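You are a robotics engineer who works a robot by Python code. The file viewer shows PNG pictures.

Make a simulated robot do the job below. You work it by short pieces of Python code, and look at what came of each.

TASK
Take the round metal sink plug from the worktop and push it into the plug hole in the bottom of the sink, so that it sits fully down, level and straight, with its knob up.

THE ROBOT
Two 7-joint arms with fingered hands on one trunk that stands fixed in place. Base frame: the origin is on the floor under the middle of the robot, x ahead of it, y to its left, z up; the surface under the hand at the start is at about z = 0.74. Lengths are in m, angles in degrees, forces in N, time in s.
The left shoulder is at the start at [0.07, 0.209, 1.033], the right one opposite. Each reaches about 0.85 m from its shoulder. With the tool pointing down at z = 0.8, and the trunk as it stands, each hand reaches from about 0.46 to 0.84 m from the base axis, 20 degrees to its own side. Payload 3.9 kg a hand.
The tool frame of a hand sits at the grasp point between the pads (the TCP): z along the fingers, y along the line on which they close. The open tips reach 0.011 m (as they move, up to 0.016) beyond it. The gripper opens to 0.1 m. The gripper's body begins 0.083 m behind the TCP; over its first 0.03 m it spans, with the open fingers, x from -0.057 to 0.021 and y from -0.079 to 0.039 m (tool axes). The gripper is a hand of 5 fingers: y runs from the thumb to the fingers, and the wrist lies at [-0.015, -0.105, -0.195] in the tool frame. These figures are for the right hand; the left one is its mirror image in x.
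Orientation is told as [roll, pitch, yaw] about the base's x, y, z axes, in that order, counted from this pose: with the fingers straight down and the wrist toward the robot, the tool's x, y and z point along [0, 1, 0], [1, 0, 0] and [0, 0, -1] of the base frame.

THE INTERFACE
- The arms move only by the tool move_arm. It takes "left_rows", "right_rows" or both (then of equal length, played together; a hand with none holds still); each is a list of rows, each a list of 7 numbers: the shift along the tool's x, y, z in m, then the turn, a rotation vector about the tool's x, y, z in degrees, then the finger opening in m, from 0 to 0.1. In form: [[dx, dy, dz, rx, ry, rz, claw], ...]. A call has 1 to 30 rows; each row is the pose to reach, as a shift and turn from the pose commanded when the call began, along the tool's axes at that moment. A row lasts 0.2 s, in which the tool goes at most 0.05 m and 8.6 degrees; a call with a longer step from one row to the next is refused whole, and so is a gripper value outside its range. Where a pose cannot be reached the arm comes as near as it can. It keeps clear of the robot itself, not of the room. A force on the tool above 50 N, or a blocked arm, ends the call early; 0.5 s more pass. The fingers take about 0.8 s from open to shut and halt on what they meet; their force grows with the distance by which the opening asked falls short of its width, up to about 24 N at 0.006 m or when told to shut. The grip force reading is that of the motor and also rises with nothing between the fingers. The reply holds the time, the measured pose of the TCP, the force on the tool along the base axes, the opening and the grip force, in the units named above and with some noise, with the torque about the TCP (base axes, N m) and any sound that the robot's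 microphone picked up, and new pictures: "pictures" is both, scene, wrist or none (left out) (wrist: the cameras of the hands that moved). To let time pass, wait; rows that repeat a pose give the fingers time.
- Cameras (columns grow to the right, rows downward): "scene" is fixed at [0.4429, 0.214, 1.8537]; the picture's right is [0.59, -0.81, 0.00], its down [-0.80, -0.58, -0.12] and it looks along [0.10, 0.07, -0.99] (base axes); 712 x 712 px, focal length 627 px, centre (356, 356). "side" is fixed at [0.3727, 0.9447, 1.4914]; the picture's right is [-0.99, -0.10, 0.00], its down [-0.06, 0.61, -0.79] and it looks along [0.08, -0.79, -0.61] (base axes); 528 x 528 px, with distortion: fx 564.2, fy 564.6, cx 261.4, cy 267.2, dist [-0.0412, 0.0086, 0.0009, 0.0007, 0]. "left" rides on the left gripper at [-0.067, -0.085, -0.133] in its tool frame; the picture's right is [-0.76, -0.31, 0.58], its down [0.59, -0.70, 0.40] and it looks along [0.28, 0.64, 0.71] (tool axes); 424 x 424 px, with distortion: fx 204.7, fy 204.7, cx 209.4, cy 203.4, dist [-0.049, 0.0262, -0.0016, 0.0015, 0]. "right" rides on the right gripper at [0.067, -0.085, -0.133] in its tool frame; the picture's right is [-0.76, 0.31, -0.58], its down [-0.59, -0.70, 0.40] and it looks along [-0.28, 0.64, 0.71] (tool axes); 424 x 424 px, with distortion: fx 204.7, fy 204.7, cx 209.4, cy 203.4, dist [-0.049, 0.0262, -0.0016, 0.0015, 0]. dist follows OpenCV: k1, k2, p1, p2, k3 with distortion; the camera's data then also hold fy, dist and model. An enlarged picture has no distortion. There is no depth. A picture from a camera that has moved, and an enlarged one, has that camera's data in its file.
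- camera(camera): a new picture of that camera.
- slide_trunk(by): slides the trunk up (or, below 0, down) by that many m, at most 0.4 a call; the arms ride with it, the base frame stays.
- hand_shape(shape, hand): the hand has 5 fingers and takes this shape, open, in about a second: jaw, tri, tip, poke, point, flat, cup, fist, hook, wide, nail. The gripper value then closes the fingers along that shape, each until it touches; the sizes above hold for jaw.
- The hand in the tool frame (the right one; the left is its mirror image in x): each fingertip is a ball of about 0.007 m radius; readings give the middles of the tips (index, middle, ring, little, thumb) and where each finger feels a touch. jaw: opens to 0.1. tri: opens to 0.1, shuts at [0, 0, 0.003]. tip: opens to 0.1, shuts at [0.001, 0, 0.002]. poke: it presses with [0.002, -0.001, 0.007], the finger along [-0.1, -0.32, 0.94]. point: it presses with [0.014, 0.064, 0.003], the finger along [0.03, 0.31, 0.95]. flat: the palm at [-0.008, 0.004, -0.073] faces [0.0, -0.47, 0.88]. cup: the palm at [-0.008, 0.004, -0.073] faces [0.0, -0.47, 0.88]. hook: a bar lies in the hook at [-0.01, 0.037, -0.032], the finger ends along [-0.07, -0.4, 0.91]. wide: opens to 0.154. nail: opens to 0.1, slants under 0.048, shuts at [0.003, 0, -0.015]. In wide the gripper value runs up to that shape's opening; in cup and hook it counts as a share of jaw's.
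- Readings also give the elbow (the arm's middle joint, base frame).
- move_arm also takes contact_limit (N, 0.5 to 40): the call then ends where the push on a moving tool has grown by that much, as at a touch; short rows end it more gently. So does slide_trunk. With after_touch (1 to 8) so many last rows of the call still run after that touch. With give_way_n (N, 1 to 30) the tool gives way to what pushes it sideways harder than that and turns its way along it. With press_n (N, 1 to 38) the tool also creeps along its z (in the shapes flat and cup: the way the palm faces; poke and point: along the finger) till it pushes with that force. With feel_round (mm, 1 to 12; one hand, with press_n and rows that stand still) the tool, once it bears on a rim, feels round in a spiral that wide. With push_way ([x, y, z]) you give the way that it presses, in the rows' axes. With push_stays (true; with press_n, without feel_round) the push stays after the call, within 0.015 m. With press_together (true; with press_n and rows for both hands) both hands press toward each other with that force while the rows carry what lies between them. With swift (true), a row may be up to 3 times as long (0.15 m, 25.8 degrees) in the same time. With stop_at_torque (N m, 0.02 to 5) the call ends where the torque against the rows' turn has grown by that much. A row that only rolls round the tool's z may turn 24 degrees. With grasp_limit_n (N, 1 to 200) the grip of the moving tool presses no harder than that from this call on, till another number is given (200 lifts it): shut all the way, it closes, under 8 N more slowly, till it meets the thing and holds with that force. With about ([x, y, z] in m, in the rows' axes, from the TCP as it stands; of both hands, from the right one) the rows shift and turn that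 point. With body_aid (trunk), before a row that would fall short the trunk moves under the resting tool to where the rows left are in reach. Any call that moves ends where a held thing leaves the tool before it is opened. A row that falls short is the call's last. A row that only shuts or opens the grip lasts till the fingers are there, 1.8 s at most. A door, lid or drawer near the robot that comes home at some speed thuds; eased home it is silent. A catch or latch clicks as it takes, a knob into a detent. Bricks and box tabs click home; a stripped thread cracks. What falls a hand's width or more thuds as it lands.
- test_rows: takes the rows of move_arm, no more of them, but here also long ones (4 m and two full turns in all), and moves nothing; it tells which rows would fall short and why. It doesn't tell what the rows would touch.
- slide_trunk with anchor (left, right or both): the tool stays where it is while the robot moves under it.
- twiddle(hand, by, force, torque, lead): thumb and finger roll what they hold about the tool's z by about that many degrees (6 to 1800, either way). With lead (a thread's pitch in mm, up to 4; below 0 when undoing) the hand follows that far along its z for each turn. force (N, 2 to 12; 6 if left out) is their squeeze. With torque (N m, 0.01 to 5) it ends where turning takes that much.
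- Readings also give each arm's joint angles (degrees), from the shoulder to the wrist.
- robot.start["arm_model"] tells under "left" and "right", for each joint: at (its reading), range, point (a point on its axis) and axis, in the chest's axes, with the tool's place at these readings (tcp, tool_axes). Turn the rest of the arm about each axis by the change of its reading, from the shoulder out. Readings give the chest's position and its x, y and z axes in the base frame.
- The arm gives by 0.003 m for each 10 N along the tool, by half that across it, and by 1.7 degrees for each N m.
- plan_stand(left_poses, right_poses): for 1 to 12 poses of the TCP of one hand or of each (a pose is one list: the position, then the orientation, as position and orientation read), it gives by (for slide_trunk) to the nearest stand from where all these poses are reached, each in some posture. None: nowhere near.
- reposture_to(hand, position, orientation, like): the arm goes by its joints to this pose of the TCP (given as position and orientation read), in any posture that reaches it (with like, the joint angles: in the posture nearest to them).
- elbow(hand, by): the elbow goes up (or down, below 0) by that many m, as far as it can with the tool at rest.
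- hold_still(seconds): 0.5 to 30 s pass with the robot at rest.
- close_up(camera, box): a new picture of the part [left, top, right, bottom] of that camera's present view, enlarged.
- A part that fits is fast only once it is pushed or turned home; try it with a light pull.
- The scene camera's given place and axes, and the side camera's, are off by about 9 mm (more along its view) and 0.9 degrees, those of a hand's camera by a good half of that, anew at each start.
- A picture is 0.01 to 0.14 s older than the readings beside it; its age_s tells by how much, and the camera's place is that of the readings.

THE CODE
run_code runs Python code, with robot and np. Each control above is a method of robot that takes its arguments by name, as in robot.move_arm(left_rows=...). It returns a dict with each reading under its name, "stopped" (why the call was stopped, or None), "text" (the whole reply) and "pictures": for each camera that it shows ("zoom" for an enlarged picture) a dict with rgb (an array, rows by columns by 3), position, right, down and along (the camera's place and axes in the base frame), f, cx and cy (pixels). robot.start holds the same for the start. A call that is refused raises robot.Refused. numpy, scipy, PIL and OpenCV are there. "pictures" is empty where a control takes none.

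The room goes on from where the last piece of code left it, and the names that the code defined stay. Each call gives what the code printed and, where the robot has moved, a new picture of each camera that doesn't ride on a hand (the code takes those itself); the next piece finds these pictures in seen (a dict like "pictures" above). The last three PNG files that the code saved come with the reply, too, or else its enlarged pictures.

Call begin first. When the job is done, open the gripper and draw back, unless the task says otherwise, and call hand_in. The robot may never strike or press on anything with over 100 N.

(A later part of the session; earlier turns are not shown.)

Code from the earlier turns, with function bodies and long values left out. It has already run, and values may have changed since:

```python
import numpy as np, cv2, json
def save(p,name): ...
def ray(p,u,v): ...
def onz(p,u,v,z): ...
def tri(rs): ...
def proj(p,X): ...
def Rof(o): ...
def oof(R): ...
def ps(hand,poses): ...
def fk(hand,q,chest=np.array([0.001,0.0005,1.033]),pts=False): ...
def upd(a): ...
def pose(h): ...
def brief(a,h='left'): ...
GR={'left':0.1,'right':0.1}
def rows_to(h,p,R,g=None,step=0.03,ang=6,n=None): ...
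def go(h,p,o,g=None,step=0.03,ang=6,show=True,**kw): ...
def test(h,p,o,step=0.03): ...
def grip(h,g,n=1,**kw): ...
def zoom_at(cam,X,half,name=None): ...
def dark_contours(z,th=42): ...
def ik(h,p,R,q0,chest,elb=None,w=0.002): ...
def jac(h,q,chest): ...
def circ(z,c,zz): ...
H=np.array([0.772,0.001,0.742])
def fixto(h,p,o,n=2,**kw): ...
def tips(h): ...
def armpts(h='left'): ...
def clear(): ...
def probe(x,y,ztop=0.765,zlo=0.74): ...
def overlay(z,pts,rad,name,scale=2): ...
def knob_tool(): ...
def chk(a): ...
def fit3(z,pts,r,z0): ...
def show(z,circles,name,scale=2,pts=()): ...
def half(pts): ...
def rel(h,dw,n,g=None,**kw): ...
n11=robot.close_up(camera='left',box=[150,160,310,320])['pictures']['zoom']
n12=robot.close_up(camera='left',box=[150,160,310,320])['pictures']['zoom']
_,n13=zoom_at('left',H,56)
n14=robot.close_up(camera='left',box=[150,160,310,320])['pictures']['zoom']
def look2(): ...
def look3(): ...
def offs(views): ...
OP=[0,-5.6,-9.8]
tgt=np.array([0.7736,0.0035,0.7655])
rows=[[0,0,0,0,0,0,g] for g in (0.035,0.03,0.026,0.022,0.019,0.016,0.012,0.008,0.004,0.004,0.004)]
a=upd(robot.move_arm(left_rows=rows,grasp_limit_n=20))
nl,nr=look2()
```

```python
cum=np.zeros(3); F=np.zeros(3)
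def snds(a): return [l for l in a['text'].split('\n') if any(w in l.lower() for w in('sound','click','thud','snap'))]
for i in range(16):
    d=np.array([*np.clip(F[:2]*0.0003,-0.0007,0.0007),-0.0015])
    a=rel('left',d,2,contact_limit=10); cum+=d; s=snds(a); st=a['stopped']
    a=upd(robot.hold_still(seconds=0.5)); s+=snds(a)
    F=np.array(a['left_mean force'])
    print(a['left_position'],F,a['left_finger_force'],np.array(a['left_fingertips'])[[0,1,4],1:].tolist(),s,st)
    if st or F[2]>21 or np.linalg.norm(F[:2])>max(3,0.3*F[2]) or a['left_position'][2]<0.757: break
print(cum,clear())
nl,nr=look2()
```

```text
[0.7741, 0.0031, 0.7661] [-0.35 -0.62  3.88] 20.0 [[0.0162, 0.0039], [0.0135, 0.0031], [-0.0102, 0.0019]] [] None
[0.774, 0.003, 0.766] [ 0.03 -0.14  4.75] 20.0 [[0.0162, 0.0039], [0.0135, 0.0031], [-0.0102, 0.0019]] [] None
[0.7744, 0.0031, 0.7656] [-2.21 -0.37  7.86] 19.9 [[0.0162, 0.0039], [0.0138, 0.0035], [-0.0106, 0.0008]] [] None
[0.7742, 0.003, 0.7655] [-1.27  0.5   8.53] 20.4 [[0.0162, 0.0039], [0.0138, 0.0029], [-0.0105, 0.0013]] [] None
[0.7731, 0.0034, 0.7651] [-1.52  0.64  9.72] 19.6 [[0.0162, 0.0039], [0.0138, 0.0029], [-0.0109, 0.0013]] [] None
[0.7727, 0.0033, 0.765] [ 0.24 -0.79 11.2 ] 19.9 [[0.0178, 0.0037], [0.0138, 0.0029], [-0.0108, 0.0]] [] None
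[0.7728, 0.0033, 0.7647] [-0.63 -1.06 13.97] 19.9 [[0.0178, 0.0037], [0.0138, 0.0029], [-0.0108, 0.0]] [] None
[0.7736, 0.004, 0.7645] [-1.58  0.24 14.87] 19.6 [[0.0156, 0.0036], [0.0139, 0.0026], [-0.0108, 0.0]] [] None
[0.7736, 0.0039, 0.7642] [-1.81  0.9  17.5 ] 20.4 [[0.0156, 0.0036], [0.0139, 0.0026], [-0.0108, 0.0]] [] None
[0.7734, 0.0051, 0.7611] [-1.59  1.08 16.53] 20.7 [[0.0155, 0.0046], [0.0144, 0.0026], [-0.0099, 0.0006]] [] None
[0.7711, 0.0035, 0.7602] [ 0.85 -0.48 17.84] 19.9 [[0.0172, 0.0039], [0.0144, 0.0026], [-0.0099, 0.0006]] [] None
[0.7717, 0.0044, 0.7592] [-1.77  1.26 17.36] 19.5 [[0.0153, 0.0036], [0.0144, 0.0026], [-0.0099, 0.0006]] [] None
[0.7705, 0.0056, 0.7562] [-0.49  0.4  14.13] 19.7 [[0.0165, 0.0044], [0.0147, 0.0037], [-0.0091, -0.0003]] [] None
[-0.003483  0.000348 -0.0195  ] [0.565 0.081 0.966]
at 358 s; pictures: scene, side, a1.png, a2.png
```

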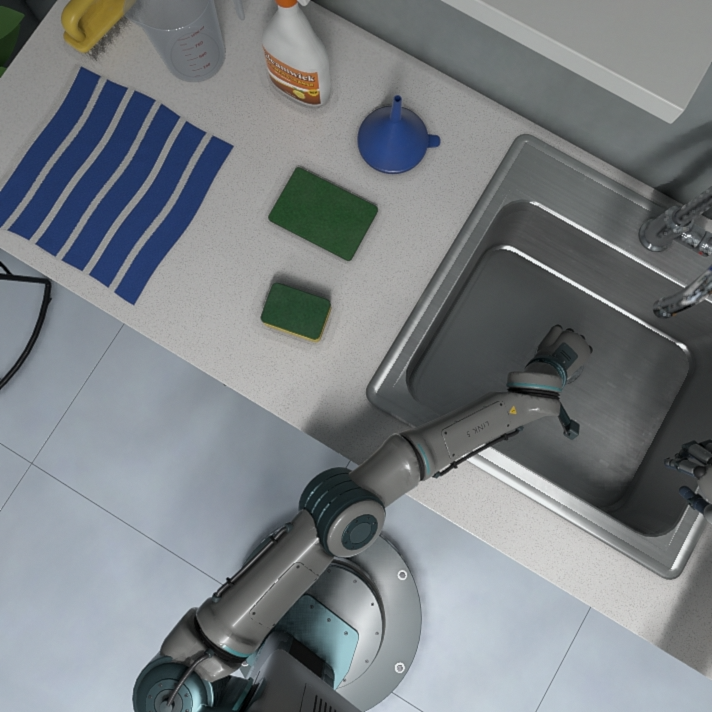

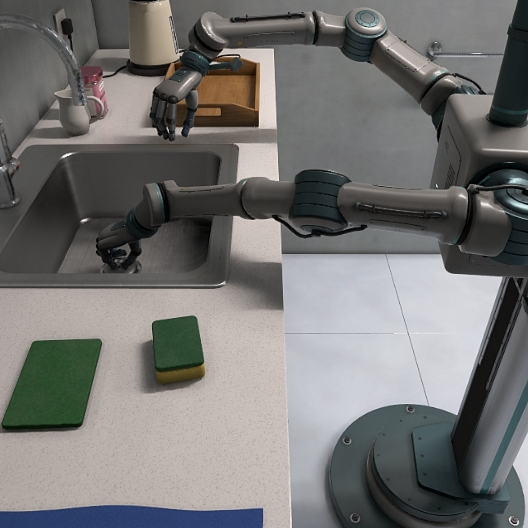

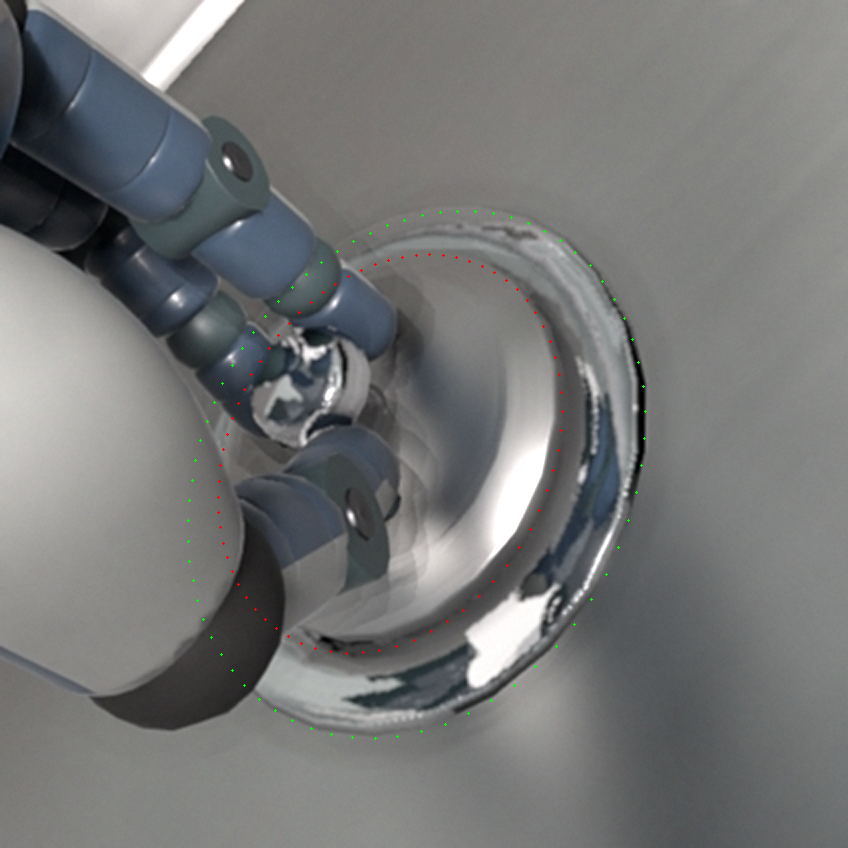

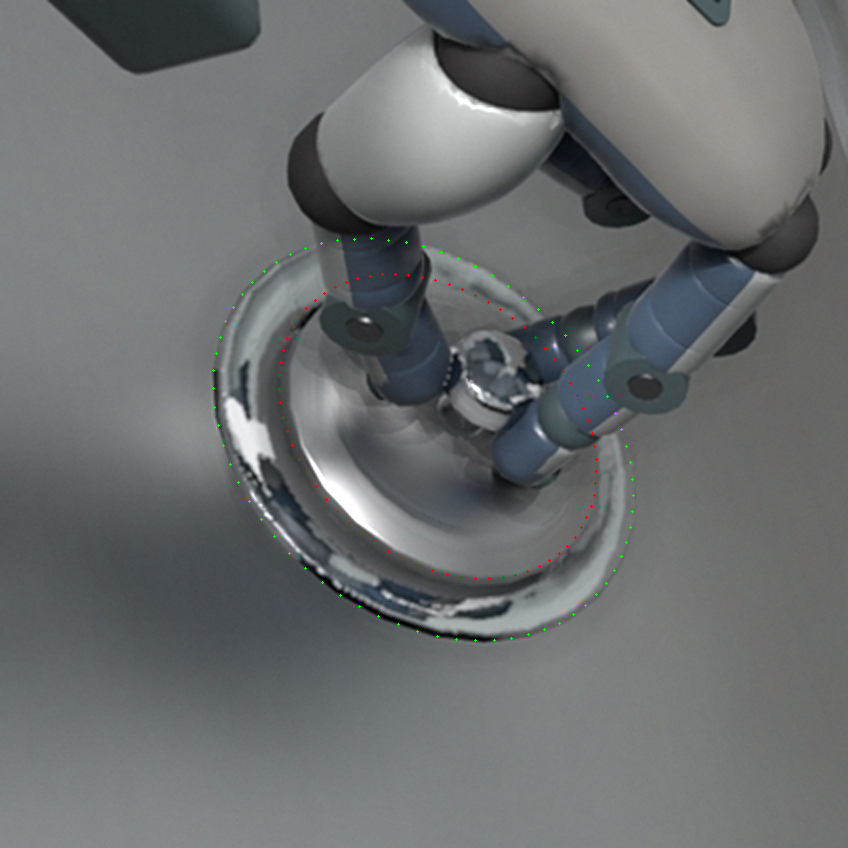

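```python
for i in range(6):
    d=np.array([*np.clip(F[:2]*0.0003,-0.0007,0.0007),-0.0015])
    a=rel('left',d,2,contact_limit=10); cum+=d; s=snds(a); st=a['stopped']
    a=upd(robot.hold_still(seconds=0.5)); s+=snds(a)
    F=np.array(a['left_mean force'])
    print(a['left_position'],F,a['left_finger_force'],np.array(a['left_fingertips'])[[0,1,4],1:].tolist(),s,st)
    if st or F[2]>22 or np.linalg.norm(F[:2])>max(3,0.3*F[2]) or a['left_position'][2]<0.752: break
nl,nr=look2()
print('unload')
for i in range(20):
    d=np.array([*np.clip(F[:2]*0.0004,-0.0008,0.0008),0.002 if F[2]>6 else 0.001])
    a=rel('left',d,2); a=upd(robot.hold_still(seconds=0.5)); F=np.array(a['left_mean force'])
    print(a['left_position'],F)
    if F[2]<1.5: break
```

```text
[0.7699, 0.0039, 0.7563] [ 0.48  0.2  17.65] 20.0 [[0.0165, 0.0044], [0.0147, 0.0037], [-0.0075, -0.0006]] [] None
[0.7698, 0.004, 0.7563] [ 1.06 -0.15 19.03] 20.2 [[0.0165, 0.0044], [0.0147, 0.0037], [-0.0075, -0.0006]] [] None
[0.7701, 0.0039, 0.7563] [-2.37  1.03 20.41] 19.6 [[0.0165, 0.0044], [0.0147, 0.0037], [-0.0075, -0.0006]] [] None
[0.77, 0.0041, 0.7562] [-1.77 -0.68 22.75] 20.1 [[0.0174, 0.0044], [0.0147, 0.0037], [-0.0075, -0.0006]] [] None
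unload
[0.7695, 0.004, 0.7561] [ 2.42  0.42 20.35]
[0.7697, 0.0039, 0.7562] [-0.38  1.14 17.85]
[0.7696, 0.0041, 0.7562] [ 1.93 -0.22 14.91]
[0.77, 0.004, 0.7563] [-1.65  0.37 12.4 ]
[0.7698, 0.0039, 0.7563] [ 0.79  0.86 10.3 ]
[0.77, 0.0039, 0.7564] [-0.43  0.14  7.45]
[0.7699, 0.0043, 0.7565] [-0.11 -1.67  6.18]
[0.7694, 0.0052, 0.7559] [1.6  0.81 2.49]
[0.7702, 0.0051, 0.7571] [ 0.47 -0.35  1.42]
at 372 s; pictures: scene, side, a1.png, a2.png
```

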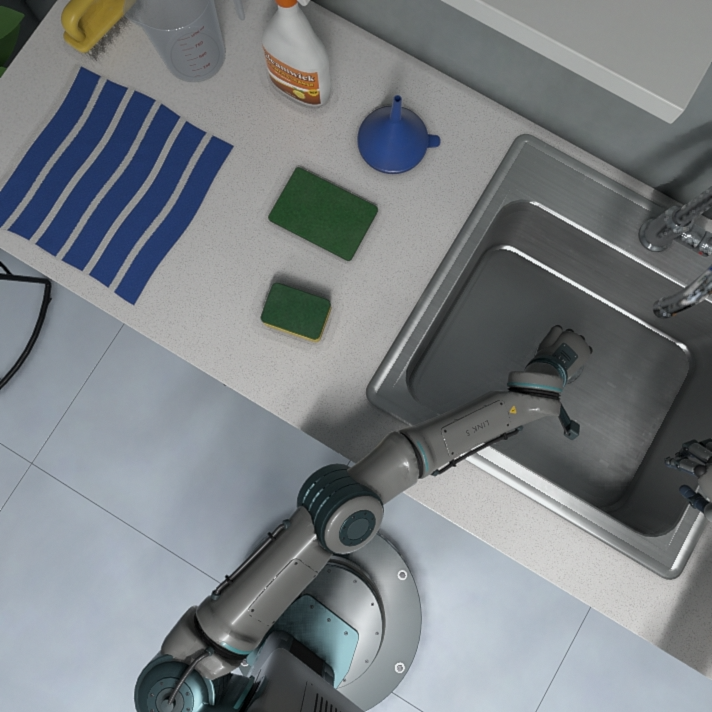

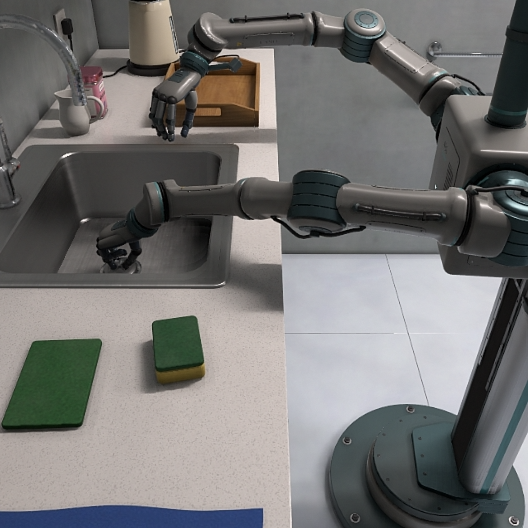

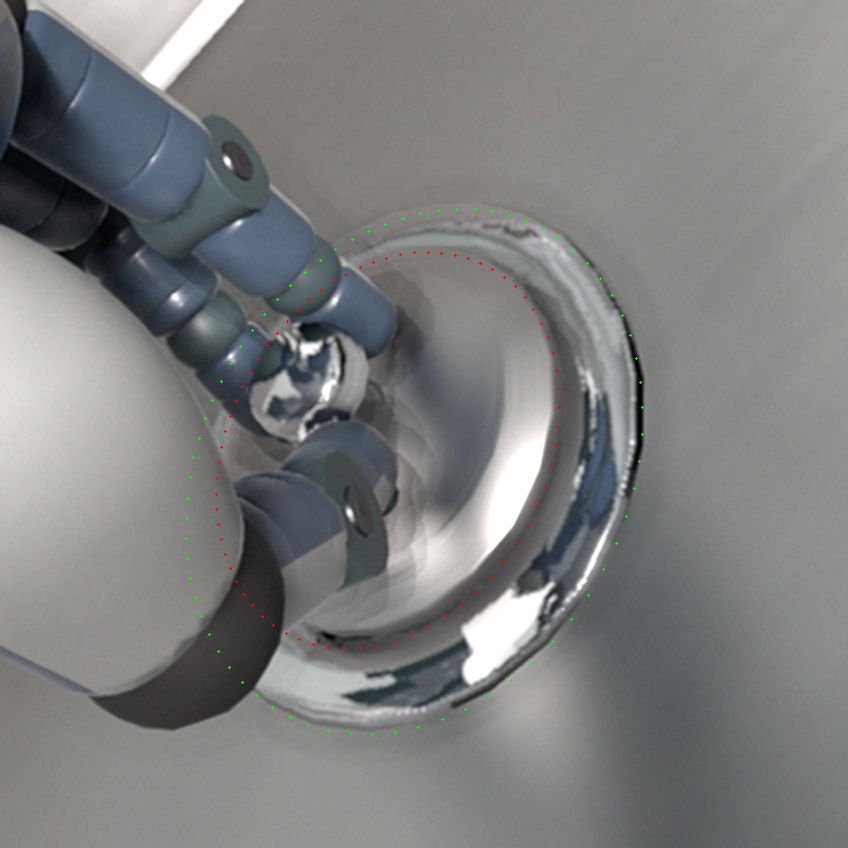

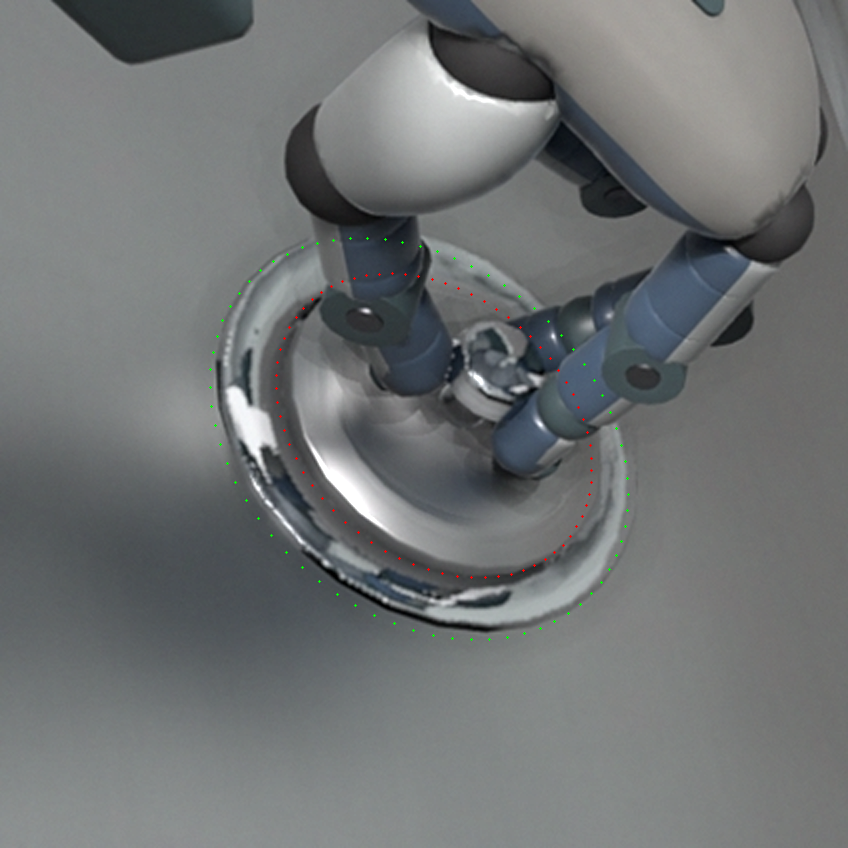

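```python
p,R=pose('left'); up=R.T@np.array([0,0,1.])
rows=[[*map(float,up*h),0,0,0,g] for h,g in ((0,0.009),(0,0.013),(0.0005,0.016),(0.001,0.019),(0.0015,0.022),(0.002,0.025),(0.003,0.029),(0.005,0.034),(0.007,0.04),(0.009,0.04))]
a=upd(robot.move_arm(left_rows=rows)); GR['left']=0.04; brief(a); print(a.get('left_touch'))
a=rel('left',[0,0,0.04],8); brief(a)
a=go('left',[0.72,0.095,0.85],[0,-8,-10],step=0.008); print(clear())
a=upd(robot.hold_still(seconds=0.5))
zc,nl,nr=look3()
```

```text
t 375.0 stop None | position=[0.7703, 0.0056, 0.7663] orientation=[-0.1, -5.5, -10.1] wrist_force=[-0.4, -1.1, -0.7] torque=[-0.01, 0.0, -0.02] finger_gap=0.0377 finger_force=0.0 elbow=[0.3605, 0.1813, 1.0479] chest [-0.0002, 0.0003, 1.034]
None
t 377.0 stop None | position=[0.7703, 0.005, 0.8065] orientation=[-0.1, -5.5, -10.0] wrist_force=[0.3, 0.4, -0.1] torque=[-0.01, 0.0, 0.02] finger_gap=0.0375 finger_force=0.0 elbow=[0.3584, 0.1853, 1.0691] chest [-0.0003, 0.0003, 1.034]
t 380.3 stop None | position=[0.7208, 0.0968, 0.8504] orientation=[-0.3, -7.8, -10.0] wrist_force=[0.8, 0.1, -1.0] torque=[0.0, 0.03, 0.0] finger_gap=0.0375 finger_force=0.1 elbow=[0.3203, 0.2859, 1.1594] chest [-0.0013, 0.0003, 1.0352]
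[0.565 0.151 1.043]
at 381 s; pictures: scene, side, a1.png, a2.png, a3.png
```

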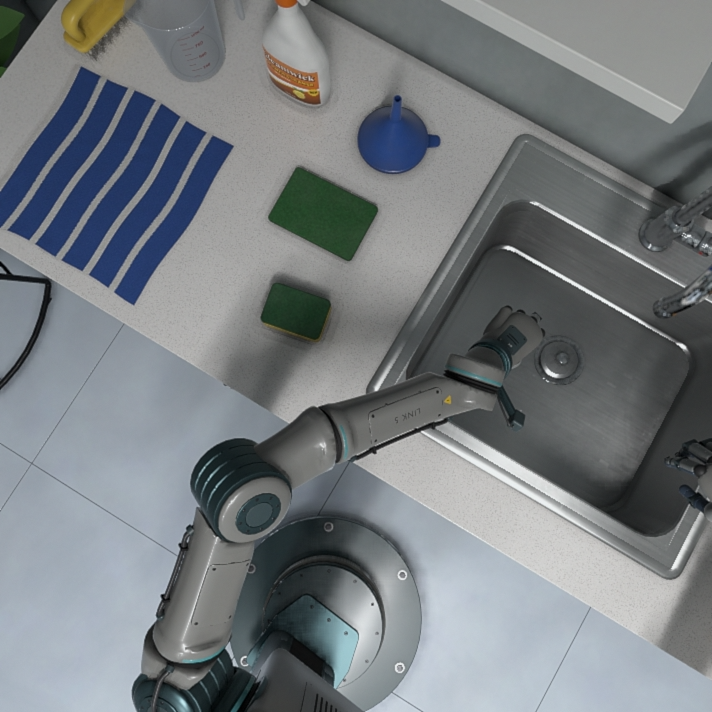

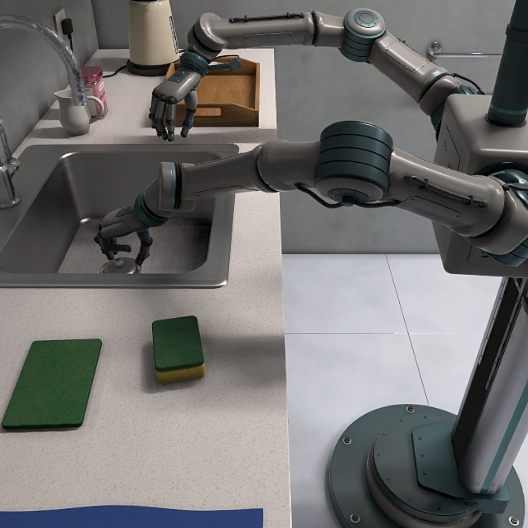

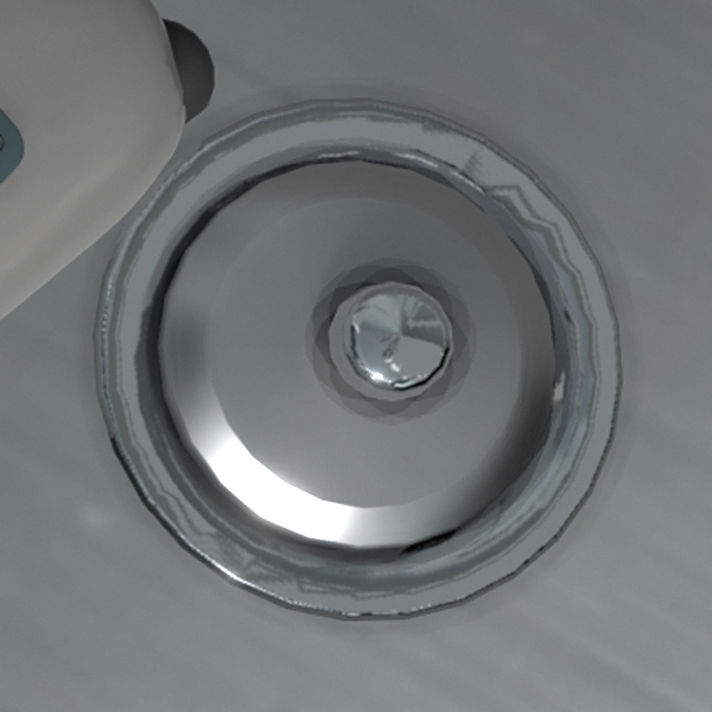

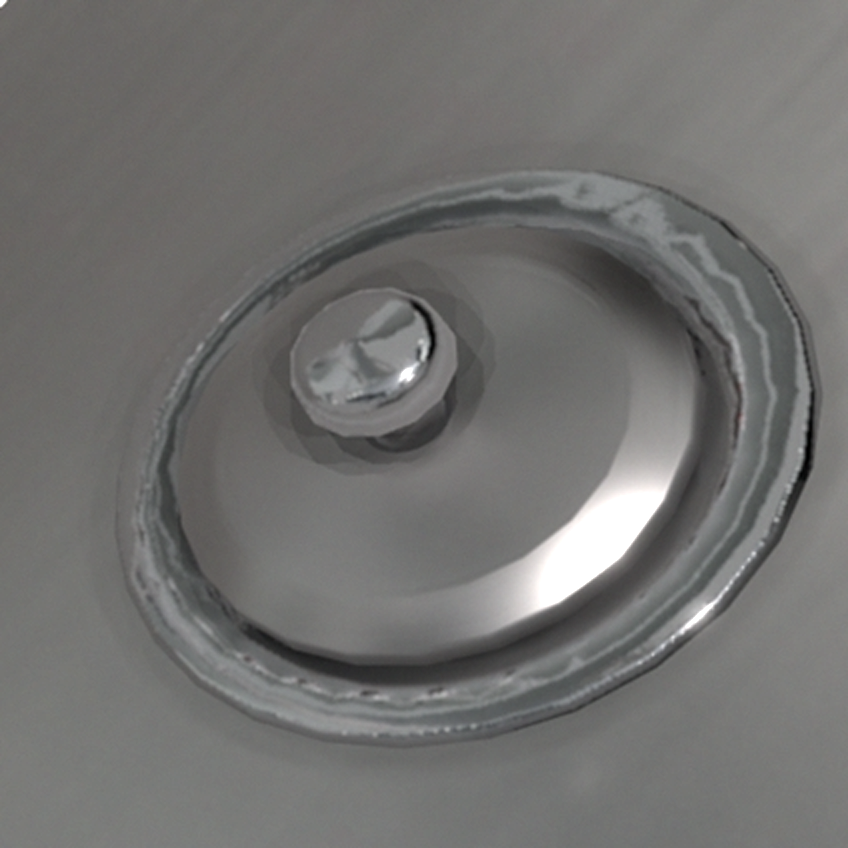

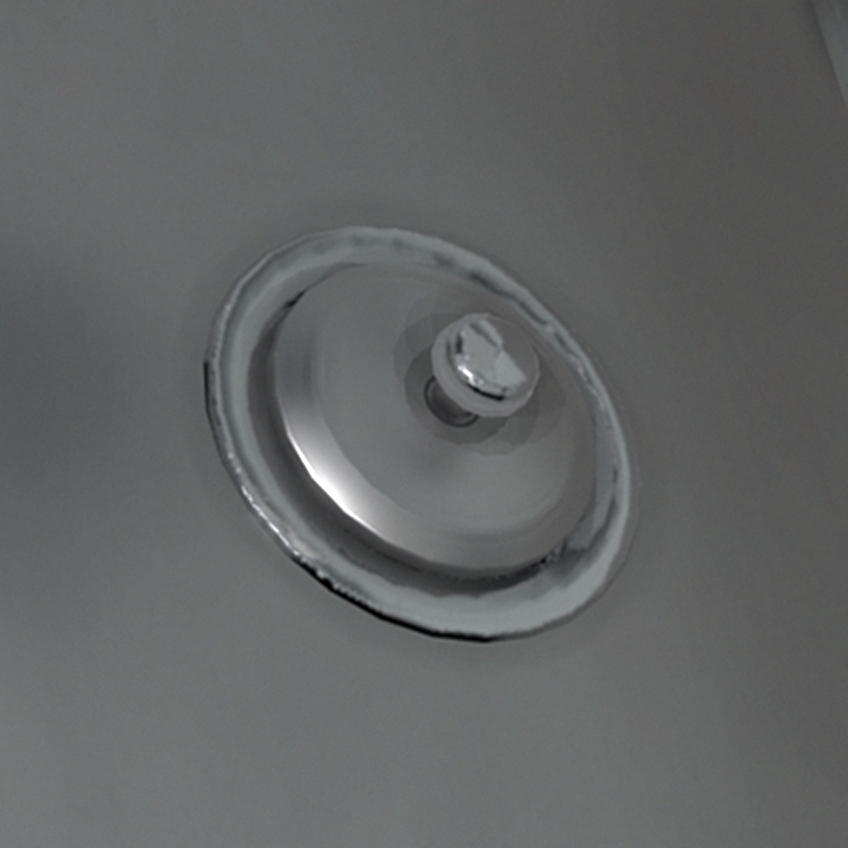

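```python
a=go('left',[0.773,0.0035,0.81],OP,step=0.008,contact_limit=6)
a=fixto('left',np.array([0.773,0.0035,0.783]),OP,contact_limit=3)
a=go('left',[0.773,0.0035,0.7665],OP,step=0.002,contact_limit=2)
a=upd(robot.hold_still(seconds=0.5)); brief(a)
tgt=np.array([0.7736,0.0033,0.7655])
for i in range(5):
    p,R=pose('left'); d=tgt-p
    if np.linalg.norm(d[:2])<0.0006 and abs(d[2])<0.0012: break
    a=rel('left',d*0.6,2); a=upd(robot.hold_still(seconds=0.5)); print(a['left_position'])
rows=[[0,0,0,0,0,0,g] for g in (0.035,0.03,0.026,0.022,0.019,0.016,0.012,0.008,0.008,0.008)]
a=upd(robot.move_arm(left_rows=rows,grasp_limit_n=10)); GR['left']=0.008; brief(a); chk(a); print(a['left_mean force'])
rows=[[0,0,0,0,0,0,g] for g in (0.013,0.017,0.021,0.025,0.03,0.036,0.04,0.04)]
a=upd(robot.move_arm(left_rows=rows)); GR['left']=0.04; brief(a); print(a.get('left_touch'))
a=rel('left',[0,0,0.04],8)
a=go('left',[0.72,0.095,0.85],[0,-8,-10],step=0.008)
a=upd(robot.hold_still(seconds=0.5))
zc,nl,nr=look3()
```

```text
t 385.7 stop None | position=[0.7733, 0.003, 0.8088] orientation=[0.0, -5.7, -9.9] wrist_force=[0.0, 0.6, -0.5] torque=[0.0, -0.03, 0.01] finger_gap=0.0375 finger_force=0.0 elbow=[0.3547, 0.1801, 1.0675] chest [-0.001, 0.0002, 1.0352]
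t 388.8 stop None | position=[0.7736, 0.0036, 0.7832] orientation=[0.3, -5.4, -9.5] wrist_force=[0.3, -0.8, -0.8] torque=[0.01, 0.01, 0.02] finger_gap=0.0375 finger_force=0.0 elbow=[0.3544, 0.1749, 1.0517] chest [-0.0012, 0.0003, 1.0352]
t 391.1 stop None | position=[0.7711, 0.0003, 0.765] orientation=[0.0, -5.8, -10.1] wrist_force=[-0.1, 0.4, 0.4] torque=[0.0, 0.03, -0.01] finger_gap=0.0375 finger_force=0.0 elbow=[0.3559, 0.1714, 1.043] chest [-0.0012, 0.0003, 1.0352]
t 391.6 stop None | position=[0.771, 0.0001, 0.7648] orientation=[0.0, -5.8, -10.1] wrist_force=[1.0, -0.5, 0.3] torque=[0.02, -0.02, 0.02] finger_gap=0.0375 finger_force=0.1 elbow=[0.3559, 0.1714, 1.043] chest [-0.0012, 0.0003, 1.0352]
[0.774, 0.0041, 0.7646]
[0.774, 0.0041, 0.7645]
[0.7735, 0.0041, 0.7661]
[0.7726, 0.0017, 0.7664]
[0.7733, 0.0031, 0.7648]
t 400.1 stop None | position=[0.7733, 0.0031, 0.7647] orientation=[0.0, -5.8, -10.1] wrist_force=[0.0, -0.1, 0.4] torque=[-0.02, -0.01, 0.02] finger_gap=0.0212 finger_force=10.1 elbow=[0.3545, 0.17, 1.038] chest [-0.0011, 0.0003, 1.0352]
    [95.2, -3.1, 44.7, 34.6, -61.9, -36.6, 43.3] [True, True, False, False, True]
[0.1, -0.01, 0.08]
t 402.5 stop None | position=[0.7733, 0.0031, 0.7648] orientation=[0.0, -5.8, -10.1] wrist_force=[-0.1, 0.8, 0.0] torque=[0.01, 0.0, 0.01] finger_gap=0.0386 finger_force=0.0 elbow=[0.3545, 0.17, 1.038] chest [-0.0012, 0.0003, 1.0352]
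None
t 408.0 stop None | position=[0.7192, 0.0946, 0.8489] orientation=[-0.1, -7.8, -9.8] wrist_force=[0.6, 1.4, 0.3] torque=[0.0, -0.02, -0.01] finger_gap=0.0386 finger_force=0.0 elbow=[0.3172, 0.2769, 1.1627] chest [0.0003, 0.0003, 1.0326]
at 408 s; pictures: scene, side, a1.png, a2.png, a3.png
```

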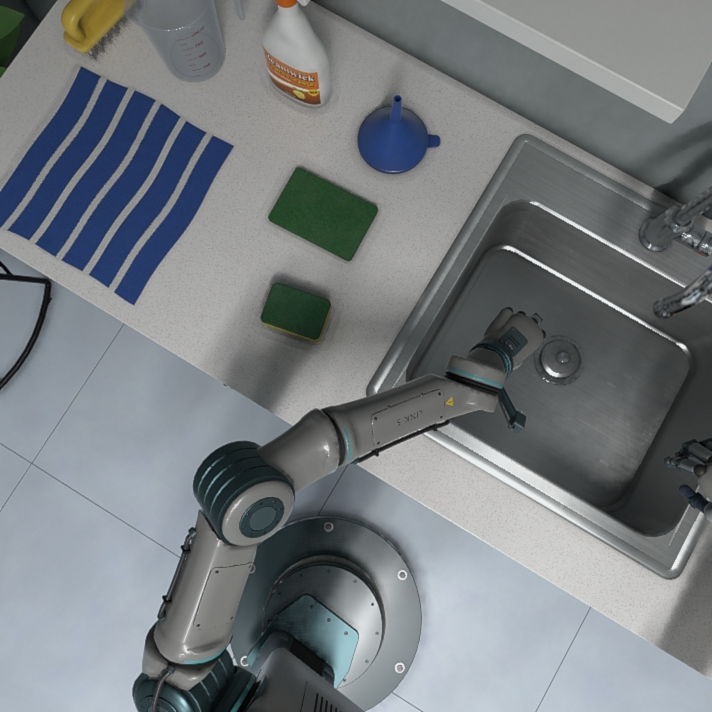

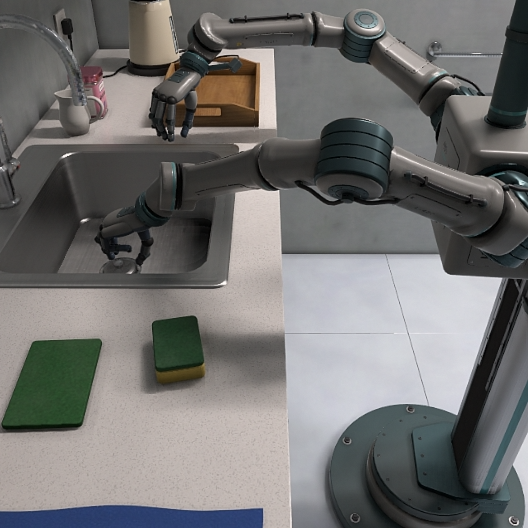

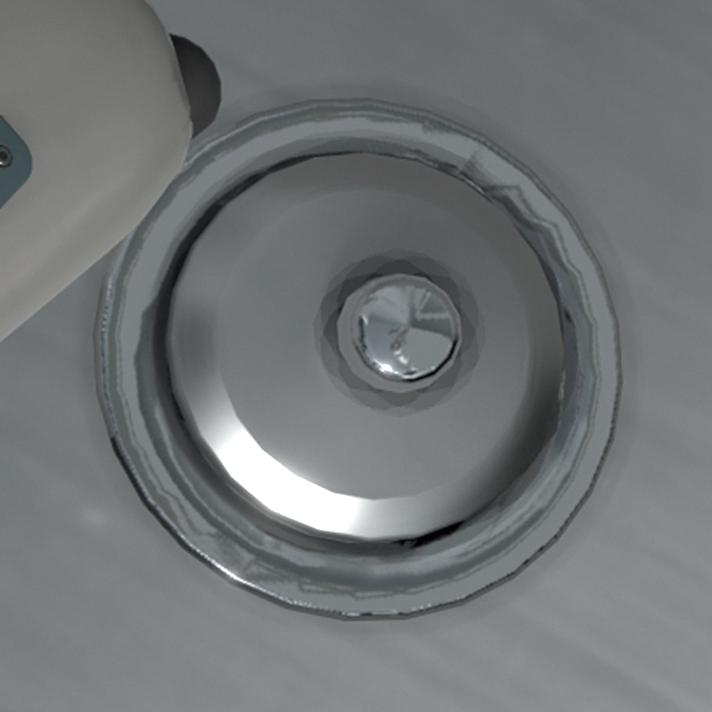

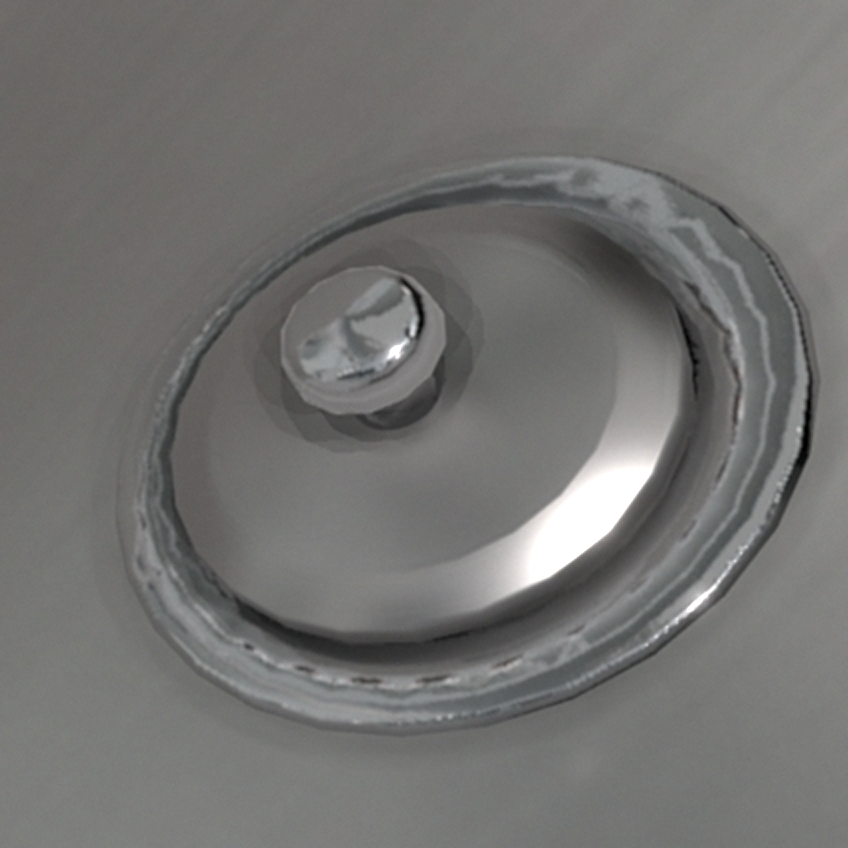

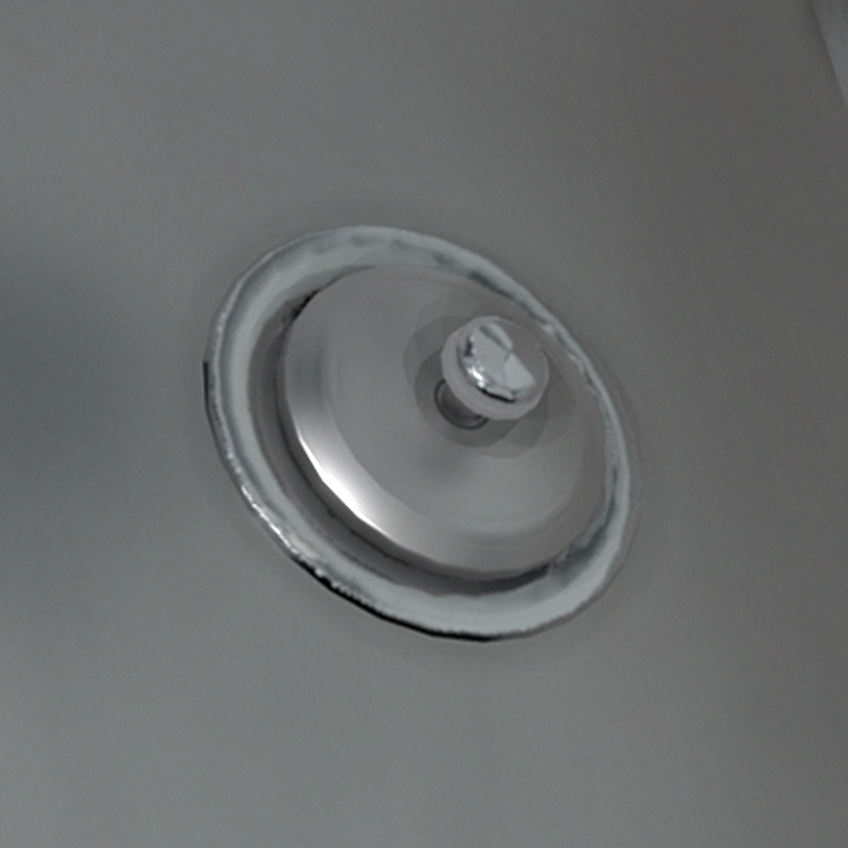

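```python
from scipy.ndimage import map_coordinates, gaussian_filter1d
def polar(z,c,zz,ths,rs):
    g=cv2.cvtColor(np.asarray(z['rgb']).astype(np.uint8),cv2.COLOR_RGB2GRAY).astype(float)
    T,Rr_=np.meshgrid(ths,rs,indexing='ij')
    P=np.c_[c[0]+(Rr_*np.cos(T)).ravel(),c[1]+(Rr_*np.sin(T)).ravel(),np.full(T.size,zz)]
    q=proj(z,P); return map_coordinates(g,[q[:,1],q[:,0]],order=1,mode='nearest').reshape(T.shape)
def rect(z,c,zz,n=500,half_=0.052):
    s=np.linspace(-half_,half_,n); Yg,Xg=np.meshgrid(-s,-s)
    P=np.c_[c[0]+Xg.ravel(),c[1]+Yg.ravel(),np.full(Xg.size,zz)]
    q=proj(z,P).astype(np.float32)
    im=cv2.remap(np.asarray(z['rgb']).astype(np.uint8),q[:,0].reshape(n,n),q[:,1].reshape(n,n),cv2.INTER_CUBIC)
    return np.clip(im*1.5,0,255).astype(np.uint8)
def best_circle(z,c0,zz,r,span,kind,rng=0.004):
    az=np.arctan2(z['position'][1]-c0[1],z['position'][0]-c0[0]); ths=az+np.radians(np.linspace(-span,span,90))
    rs=np.arange(r-0.008,r+0.008,0.0001); I=polar(z,c0,zz,ths,rs)
    if kind=='line': E=gaussian_filter1d(I,5,axis=1,order=2)
    else: E=-gaussian_filter1d(I,4,axis=1,order=1)
    E=np.clip(E,0,None); E=E/(np.abs(E).max(1,keepdims=True)+0.3*np.median(np.abs(E).max(1)))
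    best=(-1,)
    for dx in np.arange(-rng,rng+1e-9,0.0002):
        for dy in np.arange(-rng,rng+1e-9,0.0002):
            idx=np.clip(np.round((0.008+dx*np.cos(ths)+dy*np.sin(ths))/0.0001).astype(int),0,len(rs)-1)
            s=E[np.arange(len(ths)),idx].mean()
            if s>best[0]: best=(s,dx,dy)
    return np.array(c0)+best[1:],best[0]
def measure(z,name=None):
    f,sf=best_circle(z,[0.7715,0.0],0.742,0.0446,75,'line')
    p_,sp=best_circle(z,f,0.746,0.0339,75,'edge')
    if name: show(z,[([*f,0.742],0.0446,(0,255,0)),([*p_,0.746],0.0339,(255,0,0))],name)
    return ((p_-f)*1000).round(1),round(sf,2),round(sp,2)
print(measure(nl,'a1.png'),measure(nr,'a2.png'))
print('earlier held views',measure(n11),measure(n12),measure(n13),measure(n14))
```

```text
(array([2.8, 0.2]), np.float64(0.65), np.float64(0.72)) (array([2.2, 1.2]), np.float64(0.65), np.float64(0.74))
earlier held views (array([-2. , -2.2]), np.float64(0.55), np.float64(0.64)) (array([-2.2, -2.4]), np.float64(0.55), np.float64(0.65)) (array([-2.2, -2.8]), np.float64(0.66), np.float64(0.72)) (array([-2.2, -2. ]), np.float64(0.55), np.float64(0.56))
at 408 s; pictures: a1.png, a2.png
```

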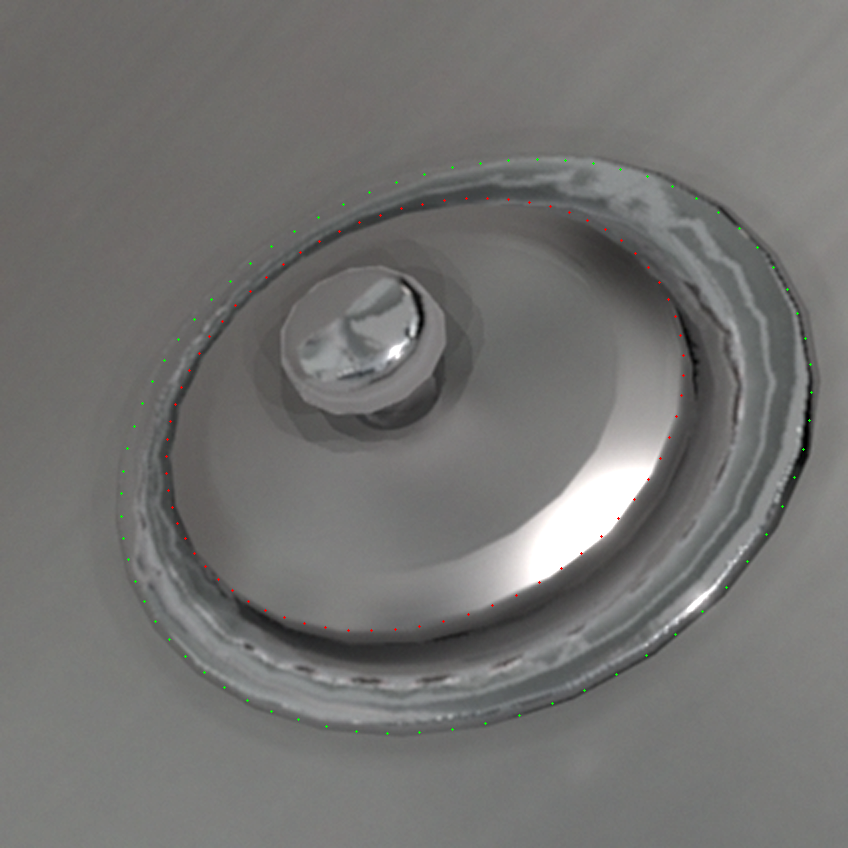

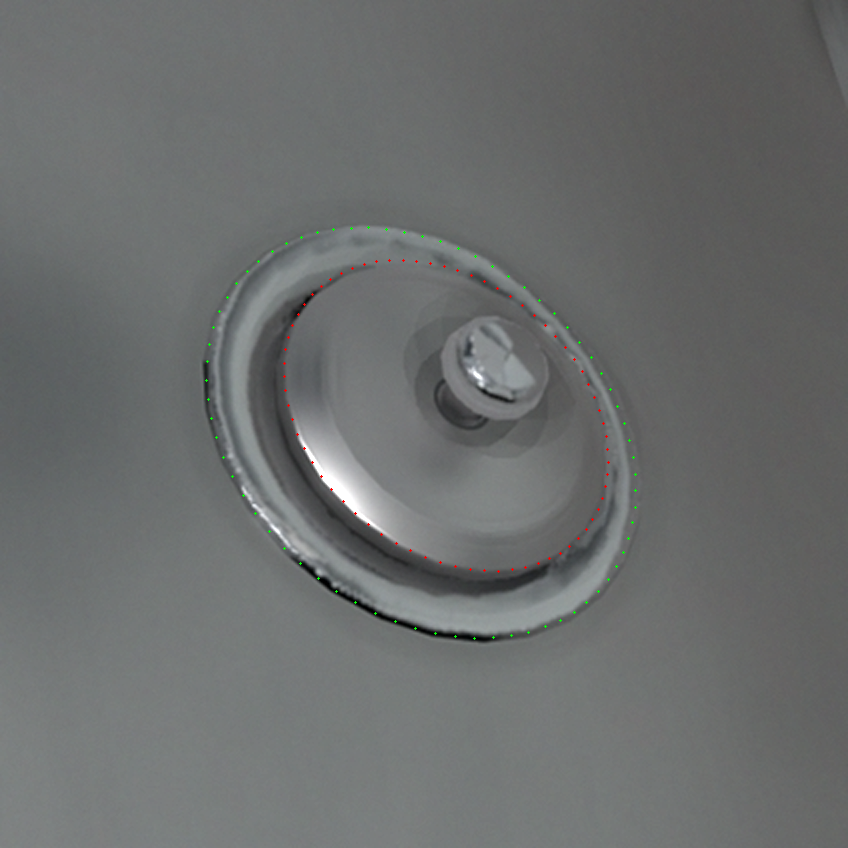

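```python
a=go('left',[0.773,0.0035,0.81],OP,step=0.008,contact_limit=6)
a=fixto('left',np.array([0.7735,0.004,0.783]),OP,contact_limit=3)
a=go('left',[0.7735,0.004,0.7665],OP,step=0.002,contact_limit=2)
a=upd(robot.hold_still(seconds=0.5)); brief(a)
rows=[[0,0,0,0,0,0,g] for g in (0.035,0.03,0.026,0.022,0.019,0.016,0.012,0.008,0.008,0.008)]
a=upd(robot.move_arm(left_rows=rows,grasp_limit_n=10)); GR['left']=0.008; brief(a); chk(a)
def meas2():
    l_=robot.close_up(camera='left',box=[150,160,310,320])['pictures']['zoom']; _,r_=zoom_at('right',H,36)
    ml,mr=measure(l_)[0],measure(r_)[0]
    return (ml+mr)/2-np.array([0.6,-0.2]),ml,mr
for i in range(10):
    a=upd(robot.hold_still(seconds=0.5)); e,ml,mr=meas2(); F=np.array(a['left_mean force'])
    print(a['left_position'],F,'offset mm',e.round(1),ml,mr)
    if np.linalg.norm(e)<0.6 and np.linalg.norm(F[:2])<0.8: break
    dz=0.0005 if F[2]>1.5 else (-0.0005 if F[2]<-0.3 else 0)
    a=rel('left',[*(-e*0.0005),dz],2)
rows=[[0,0,0,0,0,0,g] for g in (0.013,0.017,0.021,0.025,0.03,0.036,0.04,0.04)]
a=upd(robot.move_arm(left_rows=rows)); GR['left']=0.04; brief(a); print(a.get('left_touch'),meas2())
a=rel('left',[0,0,0.04],8)
a=go('left',[0.72,0.095,0.85],[0,-8,-10],step=0.008)
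a=upd(robot.hold_still(seconds=0.5))
zc,nl,nr=look3(); print(measure(nl),measure(nr))
```

```text
t 413.5 stop None | position=[0.7761, 0.0052, 0.8122] orientation=[-0.2, -5.9, -9.9] wrist_force=[-0.2, -0.2, -0.4] torque=[-0.01, 0.0, 0.05] finger_gap=0.0386 finger_force=0.1 elbow=[0.3574, 0.185, 1.0692] chest [0.0001, 0.0003, 1.0351]
t 416.7 stop None | position=[0.7724, 0.0048, 0.7819] orientation=[0.4, -5.4, -9.6] wrist_force=[0.3, 0.2, -0.2] torque=[0.01, -0.02, 0.0] finger_gap=0.0386 finger_force=0.0 elbow=[0.3564, 0.1778, 1.0531] chest [0.0002, 0.0003, 1.0351]
t 418.8 stop None | position=[0.7719, 0.003, 0.7678] orientation=[-0.1, -5.4, -9.8] wrist_force=[-0.9, 0.6, 0.1] torque=[-0.01, 0.0, -0.02] finger_gap=0.0386 finger_force=0.1 elbow=[0.3554, 0.1739, 1.0415] chest [0.0002, 0.0003, 1.0351]
t 419.3 stop None | position=[0.7719, 0.0028, 0.7677] orientation=[-0.1, -5.4, -9.8] wrist_force=[0.0, 0.1, 0.2] torque=[-0.04, 0.01, -0.01] finger_gap=0.0386 finger_force=0.0 elbow=[0.3554, 0.1739, 1.0415] chest [0.0002, 0.0003, 1.0351]
t 422.4 stop None | position=[0.7718, 0.0029, 0.7679] orientation=[-0.1, -5.4, -9.8] wrist_force=[1.1, -0.4, -0.1] torque=[0.02, -0.01, 0.07] finger_gap=0.0167 finger_force=9.8 elbow=[0.3554, 0.1739, 1.0415] chest [0.0002, 0.0003, 1.0351]
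    [95.7, -2.8, 45.3, 35.2, -61.8, -37.5, 43.5] [True, True, False, False, True]
[0.7718, 0.0029, 0.7679] [-0.26 -0.05  0.43] offset mm [0.  1.9] [0.8 1.6] [0.4 1.8]
[0.7718, 0.0029, 0.7679] [-0.07 -0.22  0.14] offset mm [0.  1.8] [0.8 1.6] [0.4 1.6]
[0.7736, 0.0016, 0.7682] [0.11 0.72 0.12] offset mm [0.6 1.4] [1.4 1.2] [1.  1.2]
[0.7736, 0.0014, 0.7682] [0.18 0.06 0.01] offset mm [0.8 1. ] [1.6 0.8] [1.2 0.8]
[0.7727, 0.0004, 0.7676] [0.36 0.12 0.23] offset mm [ 0.5 -0.2] [ 1.4 -0.4] [ 0.8 -0.4]
t 430.0 stop None | position=[0.7727, 0.0004, 0.7676] orientation=[-0.1, -5.4, -9.8] wrist_force=[-0.1, -0.4, -0.1] torque=[-0.01, -0.02, -0.03] finger_gap=0.0378 finger_force=0.0 elbow=[0.3584, 0.1696, 1.0402] chest [0.0002, 0.0003, 1.0351]
None (array([ 0.5, -0.2]), array([ 1.4, -0.4]), array([ 0.8, -0.4]))
t 435.5 stop None | position=[0.7188, 0.0949, 0.8502] orientation=[0.0, -8.1, -10.3] wrist_force=[-0.5, 0.1, 0.5] torque=[0.0, 0.03, -0.02] finger_gap=0.0382 finger_force=0.1 elbow=[0.3221, 0.285, 1.1614] chest [0.0009, -0.0001, 1.0413]
(array([ 1.2, -1. ]), np.float64(0.62), np.float64(0.72)) (array([ 0.8, -0.4]), np.float64(0.67), np.float64(0.74))
at 436 s; pictures: scene, side, a1.png, a2.png, a3.png
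```

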